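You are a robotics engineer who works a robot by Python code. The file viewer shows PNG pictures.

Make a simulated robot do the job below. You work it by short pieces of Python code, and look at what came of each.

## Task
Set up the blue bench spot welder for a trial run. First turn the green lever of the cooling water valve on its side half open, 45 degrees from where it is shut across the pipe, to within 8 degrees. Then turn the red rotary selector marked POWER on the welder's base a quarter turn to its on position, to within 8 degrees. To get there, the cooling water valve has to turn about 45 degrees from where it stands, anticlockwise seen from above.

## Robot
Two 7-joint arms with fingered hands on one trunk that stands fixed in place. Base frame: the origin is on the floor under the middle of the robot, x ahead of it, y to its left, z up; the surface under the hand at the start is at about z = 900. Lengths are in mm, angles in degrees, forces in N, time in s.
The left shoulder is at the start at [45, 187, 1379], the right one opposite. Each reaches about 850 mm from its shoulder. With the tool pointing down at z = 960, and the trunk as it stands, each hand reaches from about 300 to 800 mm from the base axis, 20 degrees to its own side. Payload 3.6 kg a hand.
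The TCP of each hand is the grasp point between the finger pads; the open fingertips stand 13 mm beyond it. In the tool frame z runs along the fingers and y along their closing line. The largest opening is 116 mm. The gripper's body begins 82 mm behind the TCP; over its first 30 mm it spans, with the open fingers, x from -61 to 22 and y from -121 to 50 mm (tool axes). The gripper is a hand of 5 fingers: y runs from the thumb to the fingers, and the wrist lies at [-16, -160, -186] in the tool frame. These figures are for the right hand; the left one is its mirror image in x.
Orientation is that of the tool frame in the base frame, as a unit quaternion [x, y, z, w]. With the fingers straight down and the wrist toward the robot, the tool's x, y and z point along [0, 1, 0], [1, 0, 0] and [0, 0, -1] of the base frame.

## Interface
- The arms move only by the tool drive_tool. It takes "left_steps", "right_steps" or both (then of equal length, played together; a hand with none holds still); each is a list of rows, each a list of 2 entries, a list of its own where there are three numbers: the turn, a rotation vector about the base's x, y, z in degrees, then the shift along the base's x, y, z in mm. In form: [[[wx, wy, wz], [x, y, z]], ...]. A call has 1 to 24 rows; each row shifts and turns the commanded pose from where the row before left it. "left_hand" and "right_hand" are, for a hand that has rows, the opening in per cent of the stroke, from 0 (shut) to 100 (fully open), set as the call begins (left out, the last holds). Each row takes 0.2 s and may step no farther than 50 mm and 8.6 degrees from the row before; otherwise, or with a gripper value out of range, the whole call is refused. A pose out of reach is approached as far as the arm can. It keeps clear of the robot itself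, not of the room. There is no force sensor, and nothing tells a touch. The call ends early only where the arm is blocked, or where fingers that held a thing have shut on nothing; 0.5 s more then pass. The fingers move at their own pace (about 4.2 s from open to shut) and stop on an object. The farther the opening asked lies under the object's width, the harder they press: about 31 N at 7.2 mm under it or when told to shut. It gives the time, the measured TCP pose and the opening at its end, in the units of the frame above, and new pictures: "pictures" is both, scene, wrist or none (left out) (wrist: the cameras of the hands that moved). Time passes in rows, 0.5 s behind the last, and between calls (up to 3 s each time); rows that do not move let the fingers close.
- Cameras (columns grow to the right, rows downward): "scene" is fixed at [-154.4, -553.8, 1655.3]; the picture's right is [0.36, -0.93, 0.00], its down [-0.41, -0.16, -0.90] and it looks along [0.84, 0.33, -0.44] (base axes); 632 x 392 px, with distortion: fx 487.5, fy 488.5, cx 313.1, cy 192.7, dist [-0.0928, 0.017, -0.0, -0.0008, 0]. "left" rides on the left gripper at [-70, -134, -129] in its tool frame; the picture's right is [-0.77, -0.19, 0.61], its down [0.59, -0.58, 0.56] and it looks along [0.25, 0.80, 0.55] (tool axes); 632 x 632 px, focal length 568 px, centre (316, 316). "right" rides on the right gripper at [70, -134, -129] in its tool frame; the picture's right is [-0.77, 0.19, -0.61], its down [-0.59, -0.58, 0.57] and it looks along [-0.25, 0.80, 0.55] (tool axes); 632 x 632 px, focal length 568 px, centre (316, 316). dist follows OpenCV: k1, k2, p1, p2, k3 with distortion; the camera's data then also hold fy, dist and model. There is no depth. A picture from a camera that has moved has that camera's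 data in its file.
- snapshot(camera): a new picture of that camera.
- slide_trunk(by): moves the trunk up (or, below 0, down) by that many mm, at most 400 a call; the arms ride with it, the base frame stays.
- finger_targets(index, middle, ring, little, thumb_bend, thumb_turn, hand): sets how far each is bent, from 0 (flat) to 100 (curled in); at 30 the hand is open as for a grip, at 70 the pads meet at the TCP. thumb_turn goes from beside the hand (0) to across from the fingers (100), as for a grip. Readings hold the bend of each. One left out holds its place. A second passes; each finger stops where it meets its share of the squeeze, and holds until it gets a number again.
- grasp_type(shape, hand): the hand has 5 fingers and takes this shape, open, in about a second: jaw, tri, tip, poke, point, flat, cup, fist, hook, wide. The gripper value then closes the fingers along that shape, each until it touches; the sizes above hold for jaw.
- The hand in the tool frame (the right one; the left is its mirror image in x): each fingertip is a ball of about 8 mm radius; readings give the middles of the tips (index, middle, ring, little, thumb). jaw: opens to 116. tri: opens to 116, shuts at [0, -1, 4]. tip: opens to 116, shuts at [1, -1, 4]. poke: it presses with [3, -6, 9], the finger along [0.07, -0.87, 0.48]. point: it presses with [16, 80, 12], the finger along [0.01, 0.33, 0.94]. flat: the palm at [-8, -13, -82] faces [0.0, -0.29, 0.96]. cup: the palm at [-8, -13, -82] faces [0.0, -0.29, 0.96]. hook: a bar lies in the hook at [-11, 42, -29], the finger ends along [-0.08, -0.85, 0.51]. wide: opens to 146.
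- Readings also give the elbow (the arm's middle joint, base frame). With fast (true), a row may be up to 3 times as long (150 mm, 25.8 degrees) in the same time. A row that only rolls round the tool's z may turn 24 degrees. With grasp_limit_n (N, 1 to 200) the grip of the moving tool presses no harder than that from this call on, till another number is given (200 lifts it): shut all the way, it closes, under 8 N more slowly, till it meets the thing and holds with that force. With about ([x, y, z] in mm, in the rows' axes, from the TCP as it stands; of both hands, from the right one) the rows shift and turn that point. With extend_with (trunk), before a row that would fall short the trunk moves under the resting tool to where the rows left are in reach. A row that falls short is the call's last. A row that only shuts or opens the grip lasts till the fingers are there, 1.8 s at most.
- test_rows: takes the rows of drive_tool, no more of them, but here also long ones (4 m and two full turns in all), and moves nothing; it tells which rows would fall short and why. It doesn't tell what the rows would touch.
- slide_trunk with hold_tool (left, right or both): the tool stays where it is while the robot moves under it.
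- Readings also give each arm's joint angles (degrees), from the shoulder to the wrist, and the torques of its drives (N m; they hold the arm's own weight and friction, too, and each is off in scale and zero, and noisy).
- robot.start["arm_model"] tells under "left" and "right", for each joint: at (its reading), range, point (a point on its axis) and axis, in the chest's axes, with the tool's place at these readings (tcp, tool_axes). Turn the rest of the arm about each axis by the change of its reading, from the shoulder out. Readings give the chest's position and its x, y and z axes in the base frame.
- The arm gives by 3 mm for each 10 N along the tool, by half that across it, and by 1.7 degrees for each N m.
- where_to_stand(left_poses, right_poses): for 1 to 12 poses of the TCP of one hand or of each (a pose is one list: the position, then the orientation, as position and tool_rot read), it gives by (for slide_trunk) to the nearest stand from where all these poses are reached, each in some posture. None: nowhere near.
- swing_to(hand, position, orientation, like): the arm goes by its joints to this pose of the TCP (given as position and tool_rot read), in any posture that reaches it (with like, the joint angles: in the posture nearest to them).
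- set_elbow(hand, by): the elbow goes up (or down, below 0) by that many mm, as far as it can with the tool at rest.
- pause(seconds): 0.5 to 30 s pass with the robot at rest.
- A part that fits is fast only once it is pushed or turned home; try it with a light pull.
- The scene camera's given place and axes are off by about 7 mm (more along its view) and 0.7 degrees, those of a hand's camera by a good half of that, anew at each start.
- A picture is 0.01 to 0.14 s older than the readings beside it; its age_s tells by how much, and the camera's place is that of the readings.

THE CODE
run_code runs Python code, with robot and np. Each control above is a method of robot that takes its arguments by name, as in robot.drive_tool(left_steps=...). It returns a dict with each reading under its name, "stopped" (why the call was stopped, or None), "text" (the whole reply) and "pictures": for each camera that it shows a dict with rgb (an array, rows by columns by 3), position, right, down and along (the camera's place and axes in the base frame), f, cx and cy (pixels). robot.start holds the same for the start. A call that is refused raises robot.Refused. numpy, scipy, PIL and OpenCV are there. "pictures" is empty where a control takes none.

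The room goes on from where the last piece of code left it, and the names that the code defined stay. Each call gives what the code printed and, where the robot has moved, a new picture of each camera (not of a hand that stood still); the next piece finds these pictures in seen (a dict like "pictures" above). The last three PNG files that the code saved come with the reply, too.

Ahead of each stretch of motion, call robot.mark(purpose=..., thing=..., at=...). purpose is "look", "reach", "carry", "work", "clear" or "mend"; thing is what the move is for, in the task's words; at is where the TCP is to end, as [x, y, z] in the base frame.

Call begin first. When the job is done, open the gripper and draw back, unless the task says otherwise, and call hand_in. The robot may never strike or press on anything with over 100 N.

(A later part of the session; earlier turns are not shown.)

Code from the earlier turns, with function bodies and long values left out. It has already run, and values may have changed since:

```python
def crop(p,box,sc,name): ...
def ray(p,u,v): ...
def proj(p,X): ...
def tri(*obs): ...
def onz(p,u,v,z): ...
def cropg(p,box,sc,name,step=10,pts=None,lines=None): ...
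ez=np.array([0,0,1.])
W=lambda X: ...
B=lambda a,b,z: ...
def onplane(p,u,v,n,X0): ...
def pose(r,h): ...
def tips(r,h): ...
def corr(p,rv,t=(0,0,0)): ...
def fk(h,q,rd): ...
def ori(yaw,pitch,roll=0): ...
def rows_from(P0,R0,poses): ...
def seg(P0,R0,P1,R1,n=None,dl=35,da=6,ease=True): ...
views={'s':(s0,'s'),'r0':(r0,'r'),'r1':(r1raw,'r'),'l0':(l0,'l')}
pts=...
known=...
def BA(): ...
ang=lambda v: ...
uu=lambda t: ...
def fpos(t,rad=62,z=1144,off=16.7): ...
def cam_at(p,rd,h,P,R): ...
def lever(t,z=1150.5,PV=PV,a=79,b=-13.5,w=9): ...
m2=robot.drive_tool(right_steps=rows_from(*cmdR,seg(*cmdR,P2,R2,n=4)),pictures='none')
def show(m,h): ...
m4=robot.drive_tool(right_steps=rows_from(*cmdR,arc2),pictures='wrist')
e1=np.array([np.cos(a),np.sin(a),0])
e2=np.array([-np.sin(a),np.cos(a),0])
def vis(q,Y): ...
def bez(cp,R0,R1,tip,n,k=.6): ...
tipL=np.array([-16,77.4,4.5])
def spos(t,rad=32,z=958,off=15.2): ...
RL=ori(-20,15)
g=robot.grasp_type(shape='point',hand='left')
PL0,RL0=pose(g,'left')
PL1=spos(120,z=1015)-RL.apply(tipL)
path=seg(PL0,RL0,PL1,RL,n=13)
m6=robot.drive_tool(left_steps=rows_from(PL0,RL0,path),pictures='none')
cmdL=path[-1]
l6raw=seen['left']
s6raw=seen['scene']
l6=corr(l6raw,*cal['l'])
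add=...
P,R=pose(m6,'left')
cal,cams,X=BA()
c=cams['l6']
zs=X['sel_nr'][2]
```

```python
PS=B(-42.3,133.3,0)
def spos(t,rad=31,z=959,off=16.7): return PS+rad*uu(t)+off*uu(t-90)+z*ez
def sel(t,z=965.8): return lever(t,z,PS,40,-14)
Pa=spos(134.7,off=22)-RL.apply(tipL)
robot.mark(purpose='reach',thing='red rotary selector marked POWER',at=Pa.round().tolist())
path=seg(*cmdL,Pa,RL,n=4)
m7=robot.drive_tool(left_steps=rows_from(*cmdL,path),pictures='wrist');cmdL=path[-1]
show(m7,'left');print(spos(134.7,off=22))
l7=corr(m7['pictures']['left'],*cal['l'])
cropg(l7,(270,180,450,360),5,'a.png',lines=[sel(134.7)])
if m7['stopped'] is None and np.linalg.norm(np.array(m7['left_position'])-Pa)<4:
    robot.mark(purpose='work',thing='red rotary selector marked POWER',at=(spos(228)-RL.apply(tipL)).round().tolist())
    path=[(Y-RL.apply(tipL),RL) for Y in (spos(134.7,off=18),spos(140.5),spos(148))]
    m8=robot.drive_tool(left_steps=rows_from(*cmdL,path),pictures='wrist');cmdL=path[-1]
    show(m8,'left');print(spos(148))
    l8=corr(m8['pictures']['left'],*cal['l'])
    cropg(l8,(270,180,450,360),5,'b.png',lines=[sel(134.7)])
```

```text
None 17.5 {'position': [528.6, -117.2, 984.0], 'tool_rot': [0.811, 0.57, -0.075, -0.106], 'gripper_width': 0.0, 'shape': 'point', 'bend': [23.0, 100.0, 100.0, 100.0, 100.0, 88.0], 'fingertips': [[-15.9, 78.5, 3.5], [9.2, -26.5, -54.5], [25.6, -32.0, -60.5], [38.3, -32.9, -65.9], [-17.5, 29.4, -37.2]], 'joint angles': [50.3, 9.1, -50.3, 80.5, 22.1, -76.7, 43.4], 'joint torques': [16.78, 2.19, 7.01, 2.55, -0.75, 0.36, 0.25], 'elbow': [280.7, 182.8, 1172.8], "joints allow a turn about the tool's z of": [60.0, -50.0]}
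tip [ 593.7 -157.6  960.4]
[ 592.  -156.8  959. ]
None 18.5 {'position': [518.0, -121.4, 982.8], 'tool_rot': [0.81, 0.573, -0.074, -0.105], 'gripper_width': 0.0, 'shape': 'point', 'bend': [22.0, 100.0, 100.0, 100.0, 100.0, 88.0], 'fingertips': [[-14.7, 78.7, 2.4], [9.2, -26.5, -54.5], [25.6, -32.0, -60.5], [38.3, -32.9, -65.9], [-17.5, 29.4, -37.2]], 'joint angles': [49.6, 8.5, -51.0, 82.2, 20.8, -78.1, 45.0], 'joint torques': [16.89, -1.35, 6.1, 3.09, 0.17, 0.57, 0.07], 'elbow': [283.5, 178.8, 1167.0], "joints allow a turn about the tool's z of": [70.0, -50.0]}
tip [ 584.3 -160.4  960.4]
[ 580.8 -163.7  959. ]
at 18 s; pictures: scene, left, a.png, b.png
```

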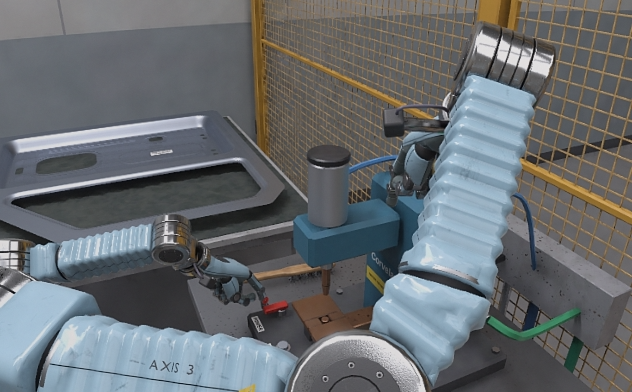

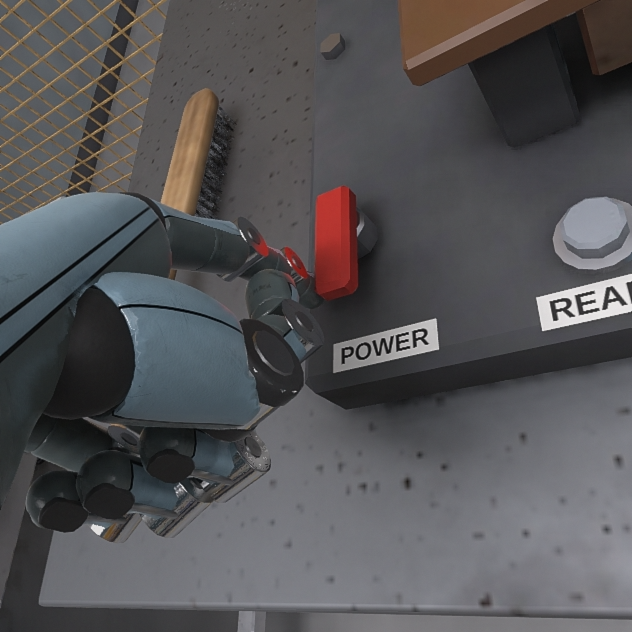

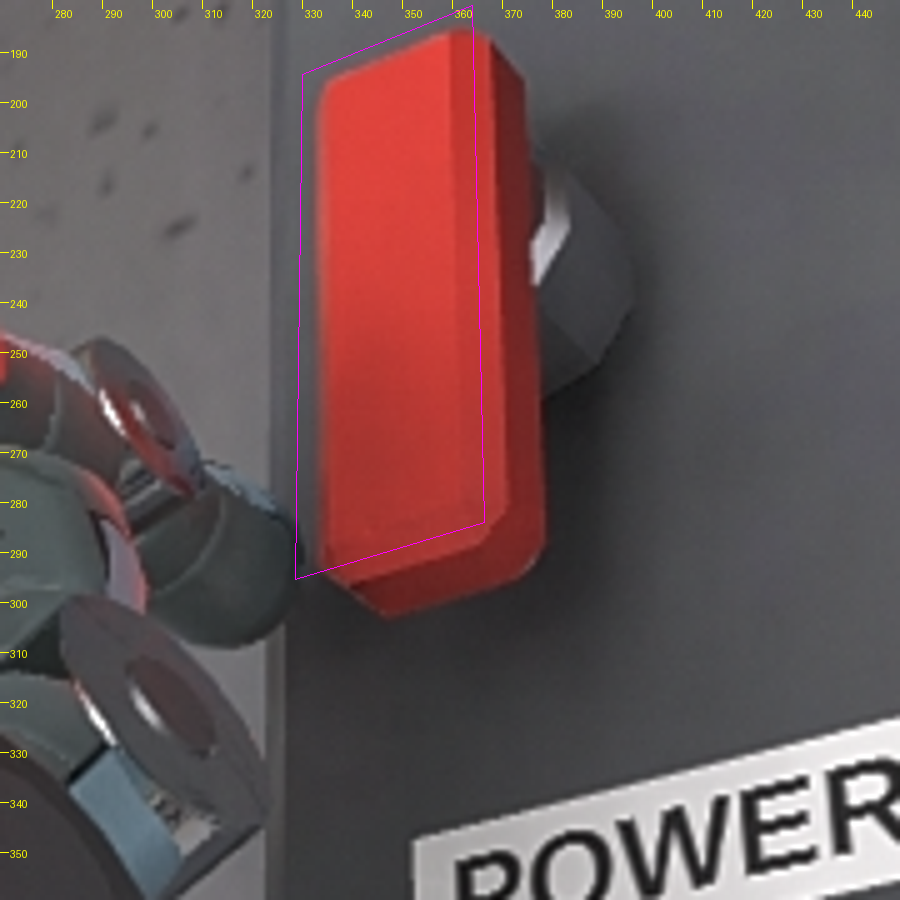

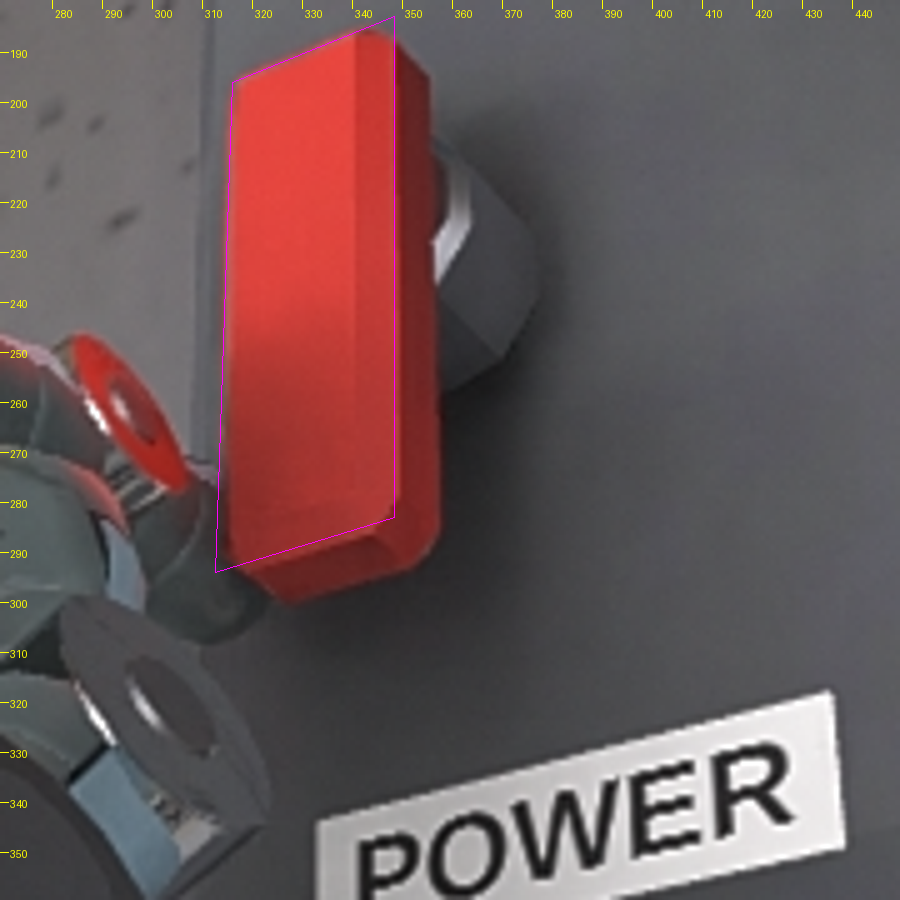

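```python
def force(h,ma,mb):
    q=np.array(mb[h+'_joint angles']);tp=np.array(mb[h+'_fingertips'][0])
    f=lambda q:(lambda o:o[0]+o[1]@tp)(fk(h,q,mb))
    J=np.array([(f(q+np.eye(7)[i]*.01)-f(q))/np.radians(.01)/1000 for i in range(7)])
    d=np.array(mb[h+'_joint torques'])-np.array(ma[h+'_joint torques'])
    w=1/np.array([1,1,.7,.7,.15,.15,.15])
    F=np.linalg.lstsq(J*w[:,None],d*w,rcond=None)[0];return F,(J@F-d).round(2).tolist()
print(force('left',m7,m8));print(force('right',m2,m4))
from scipy.ndimage import map_coordinates,gaussian_filter
def edge(p,a,b,ch=0,hw=3,n=40,sg=None):
    im=gaussian_filter(p['rgb'][...,ch].astype(float),.6);a=np.array(a,float);b=np.array(b,float)
    d=(b-a)/np.linalg.norm(b-a);nn=np.array([-d[1],d[0]]);ss=np.arange(-hw,hw+.01,.25);E=[]
    for t in np.linspace(0,1,n):
        c=a+(b-a)*t;Q=c+ss[:,None]*nn;g=np.abs(np.gradient(map_coordinates(im,[Q[:,1],Q[:,0]],order=1)))**3
        E.append(c+nn*(g@ss)/g.sum())
    E=np.array(E);m=E.mean(0);v=np.linalg.svd(E-m)[2][0];v*=np.sign(v@d);L=np.linalg.norm(b-a)/2
    return m-v*L,m+v*L
def edir(p,a,b,z,**k):
    A,Bq=edge(p,a,b,**k);return ang(onz(p,*Bq,z)-onz(p,*A,z))
print('before',edir(l7,(367.8,192),(371,276),965.8),edir(l7,(356,347),(448,323),940.5))
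print('after',edir(l8,(348.7,192),(349.4,276),965.8),edir(l8,(336,343),(432,318.5),940.5))
l8b=corr(seen['left'],*cal['l'])
print('later',edir(l8b,(348.7,192),(349.4,276),965.8),edir(l8b,(336,343),(432,318.5),940.5))
```

```text
(array([-2.9, -1.9, -0.1]), [-0.69, 1.27, 0.03, 0.49, 0.03, 0.04, 0.07])
(array([-0.6, -1.8, -2.4]), [-0.32, -1.19, 1.6, -0.52, -0.04, -0.03, 0.03])
before 135.19176399466292 -134.93159736481297
after 135.4130137237701 -134.88286195369542
later 135.42058744192002 -134.8840825687889
at 18 s; pictures: none, as the robot has not moved
```

```python
Y0=spos(148);Y1=Y0-8*e2+2*e1
path=[(Y0+(Y1-Y0)*t-RL.apply(tipL),RL) for t in (.5,1)]
m9=robot.drive_tool(left_steps=rows_from(*cmdL,path),pictures='wrist');cmdL=path[-1]
show(m9,'left');print(Y1,cmdL[0]);print(force('left',m7,m9))
l9=corr(m9['pictures']['left'],*cal['l'])
cropg(l9,(270,180,450,360),5,'b.png',lines=[sel(134.7)])
```

```text
None 19.1 {'position': [515.8, -128.9, 983.2], 'tool_rot': [0.808, 0.575, -0.073, -0.105], 'gripper_width': 108.2, 'shape': 'point', 'bend': [24.0, 100.0, 100.0, 100.0, 100.0, 88.0], 'fingertips': [[-14.9, 76.4, 5.0], [9.2, -26.5, -54.5], [25.6, -32.0, -60.5], [38.3, -32.9, -65.9], [-17.5, 29.4, -37.2]], 'joint angles': [49.7, 7.5, -51.4, 81.7, 19.9, -78.6, 45.8], 'joint torques': [15.91, -1.44, 5.81, 3.73, 0.15, 1.05, 0.07], 'elbow': [280.2, 172.8, 1166.5], "joints allow a turn about the tool's z of": [70.0, -50.0]}
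tip [ 579.5 -166.7  958.9]
[ 576.5 -170.7  959. ] [ 512.8 -130.5  983.4]
(array([-1.3, -3.9, -1.3]), [0.41, 0.78, 0.27, -0.17, 0.07, 0.02, 0.09])
at 19 s; pictures: scene, left, b.png
```

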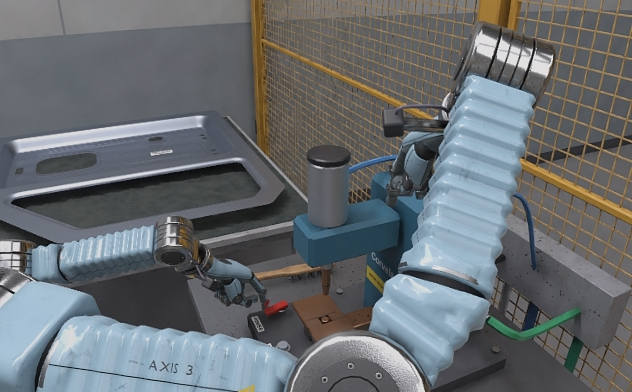

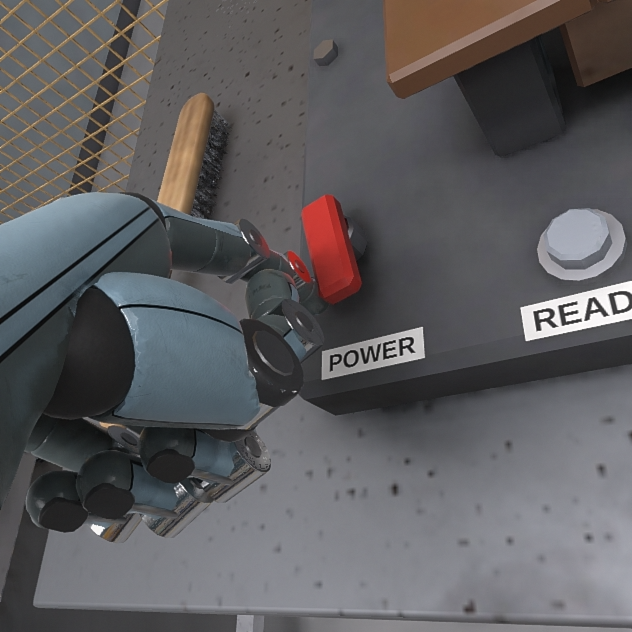

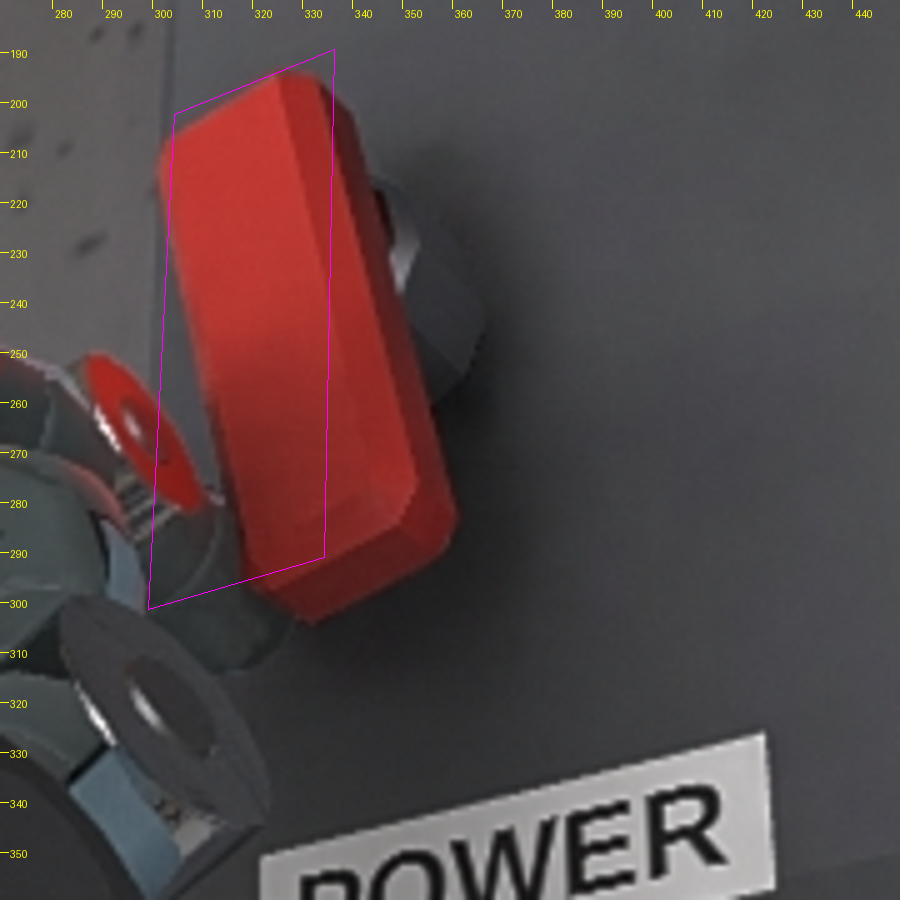

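```python
t0=edir(l9,(333.5,198),(352,273),965.8);print(t0)
n=10;ts=np.arange(1,n+1)/n;ts=.7*ts+.3*(3*ts**2-2*ts**3)
path=[(spos(t0+(225.5-t0)*t,rad=30,off=9)-RL.apply(tipL),RL) for t in ts]
robot.mark(purpose='work',thing='red rotary selector marked POWER',at=path[-1][0].round().tolist())
m10=robot.drive_tool(left_steps=rows_from(*cmdL,path),pictures='wrist');cmdL=path[-1]
show(m10,'left');print(spos(225.5,30,off=9),cmdL[0]);print(force('left',m7,m10))
l10=corr(m10['pictures']['left'],*cal['l'])
cropg(l10,(220,170,420,350),5,'b.png',lines=[sel(224.8)])
```

```text
147.76028921792923
None 21.9 {'position': [506.4, -165.6, 984.3], 'tool_rot': [0.807, 0.575, -0.074, -0.111], 'gripper_width': 108.2, 'shape': 'point', 'bend': [26.0, 100.0, 100.0, 100.0, 100.0, 88.0], 'fingertips': [[-15.1, 72.8, 6.5], [9.2, -26.5, -54.5], [25.6, -32.0, -60.5], [38.3, -32.9, -65.9], [-17.5, 29.4, -37.2]], 'joint angles': [51.9, 1.6, -52.3, 76.2, 18.2, -78.8, 47.6], 'joint torques': [18.33, -2.63, 7.48, 4.31, -1.06, 2.76, 0.28], 'elbow': [278.8, 136.8, 1168.7], "joints allow a turn about the tool's z of": [60.0, -40.0]}
tip [ 566.2 -202.1  958.7]
[ 570.8 -209.4  959. ] [ 507.1 -169.2  983.4]
(array([ 5.4, -8.2, -0.8]), [0.92, 1.71, 0.23, -0.12, 0.12, 0.03, 0.09])
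at 22 s; pictures: scene, left, b.png
```

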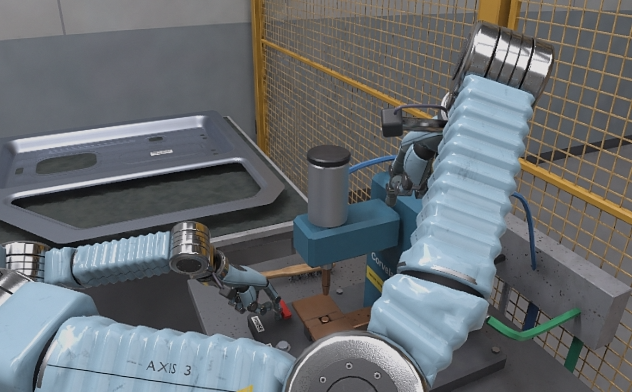

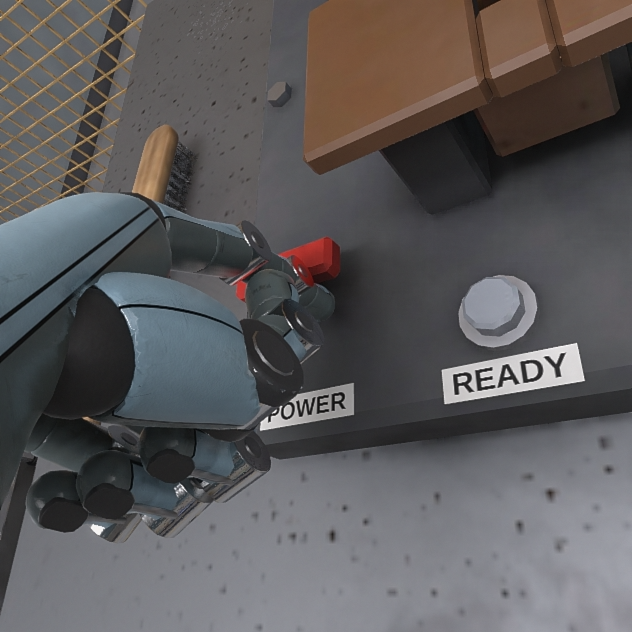

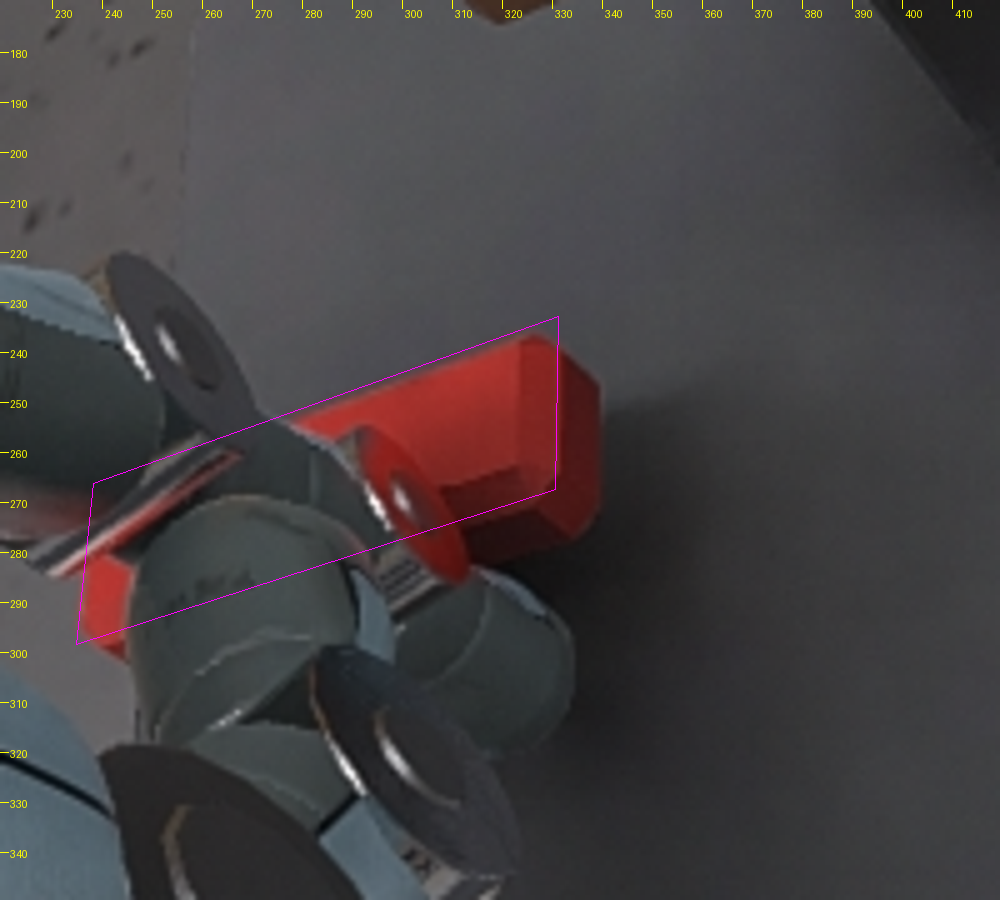

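```python
t1=edir(l10,(281,253),(322,237.5),965.8)%360;print(t1,t1-135.1)
if abs(t1-225)<4:
    p0=cmdL[0]+RL.apply(tipL)
    path=bez([p0,p0-40*e1+8*ez,p0-70*e1+60*ez,[510,-120,1110]],RL,RL,tipL,7)
    robot.mark(purpose='clear',thing='red rotary selector marked POWER',at=path[-1][0].round().tolist())
    m11=robot.drive_tool(left_steps=rows_from(*cmdL,path),left_hand=100,pictures='none');cmdL=path[-1]
    show(m11,'left')
```

```text
224.93599115046518 89.83599115046519
None 23.8 {'position': [446.2, -80.6, 1133.8], 'tool_rot': [0.811, 0.57, -0.074, -0.106], 'gripper_width': 108.2, 'shape': 'point', 'bend': [23.0, 100.0, 100.0, 100.0, 100.0, 88.0], 'fingertips': [[-15.5, 76.9, 3.6], [9.2, -26.5, -54.5], [25.6, -32.0, -60.5], [38.3, -32.9, -65.9], [-17.5, 29.4, -37.2]], 'joint angles': [56.0, 17.3, -43.9, 113.4, 33.2, -106.0, 53.3], 'joint torques': [16.48, 2.65, 8.08, -0.13, -0.74, 0.15, 0.17], 'elbow': [309.2, 218.2, 1209.0], "joints allow a turn about the tool's z of": [110.0, -90.0]}
tip [ 510.  -120.  1110.6]
at 24 s; pictures: scene, left
```

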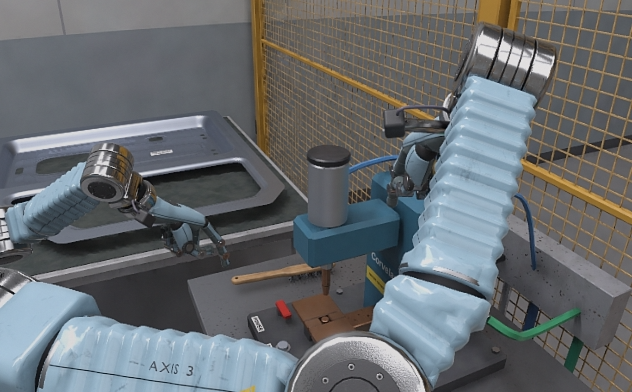

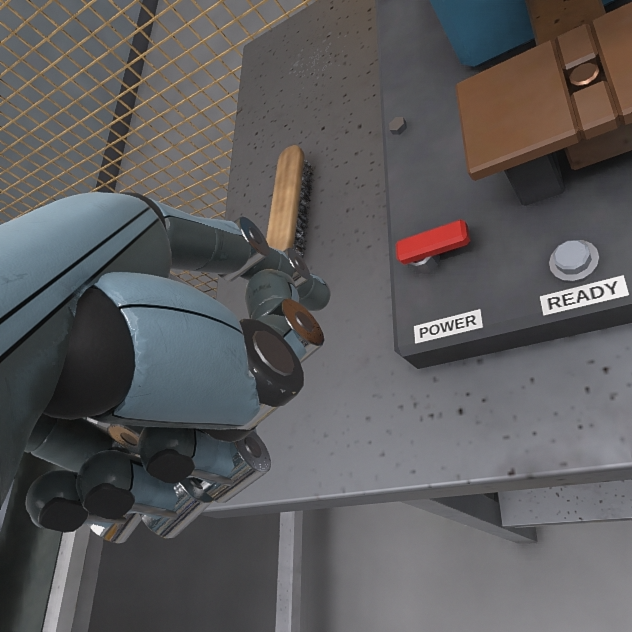

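```python
lf=corr(robot.snapshot(camera='left')['pictures']['left'],*cal['l'])
rf=corr(robot.snapshot(camera='right')['pictures']['right'],*cal['r'])
print('selector',edir(lf,(402,240),(458,220.5),965.8)%360-135.1)
print('valve',edir(rf,(381,479.5),(321,543),1151,ch=1)%360-134.8)
cropg(lf,(385,205,495,285),8,'a.png',lines=[sel(225)])
cropg(rf,(285,410,405,570),5,'b.png',lines=[lever(179.8,1151.2)])
```

```text
selector 89.78056629591677
valve 45.23764702000804
at 24 s; pictures: a.png, b.png
```

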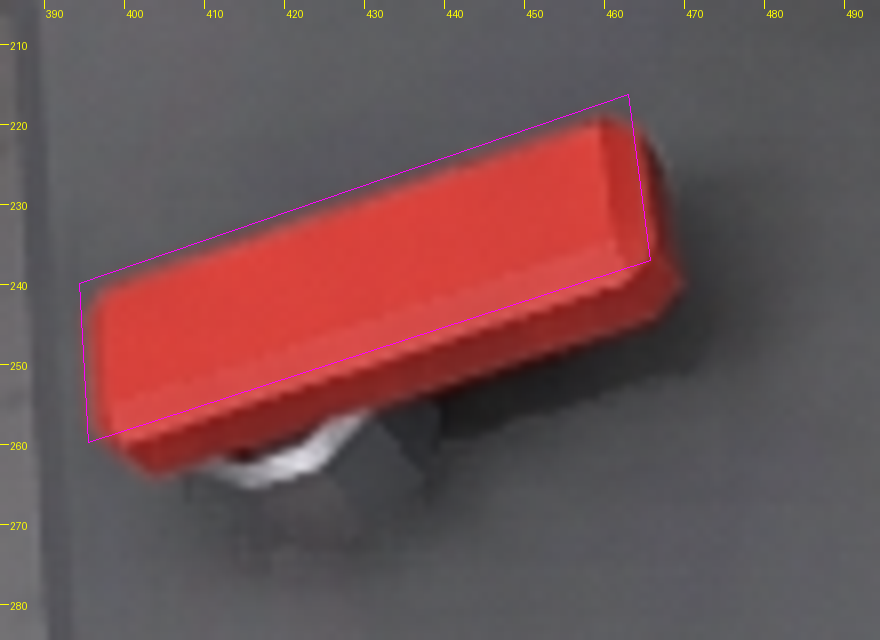

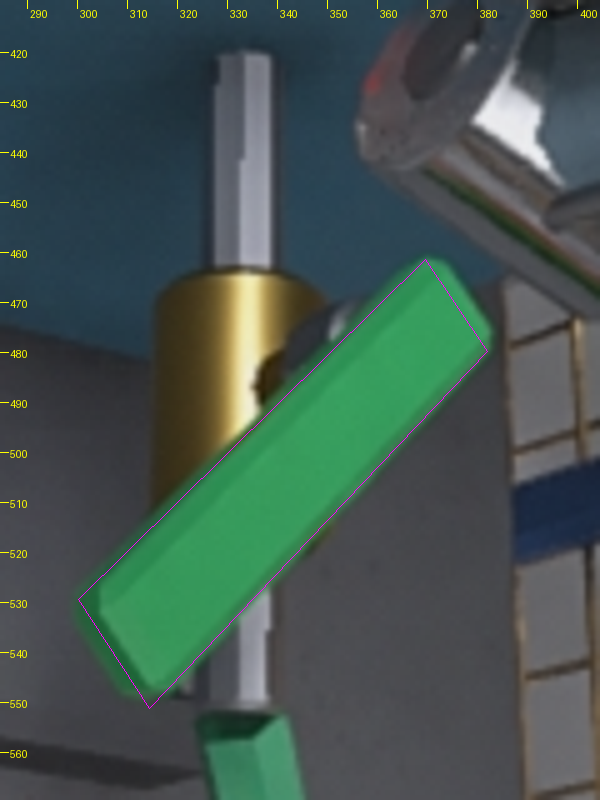

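Request:
hand_in()

```text
Handed in.
```

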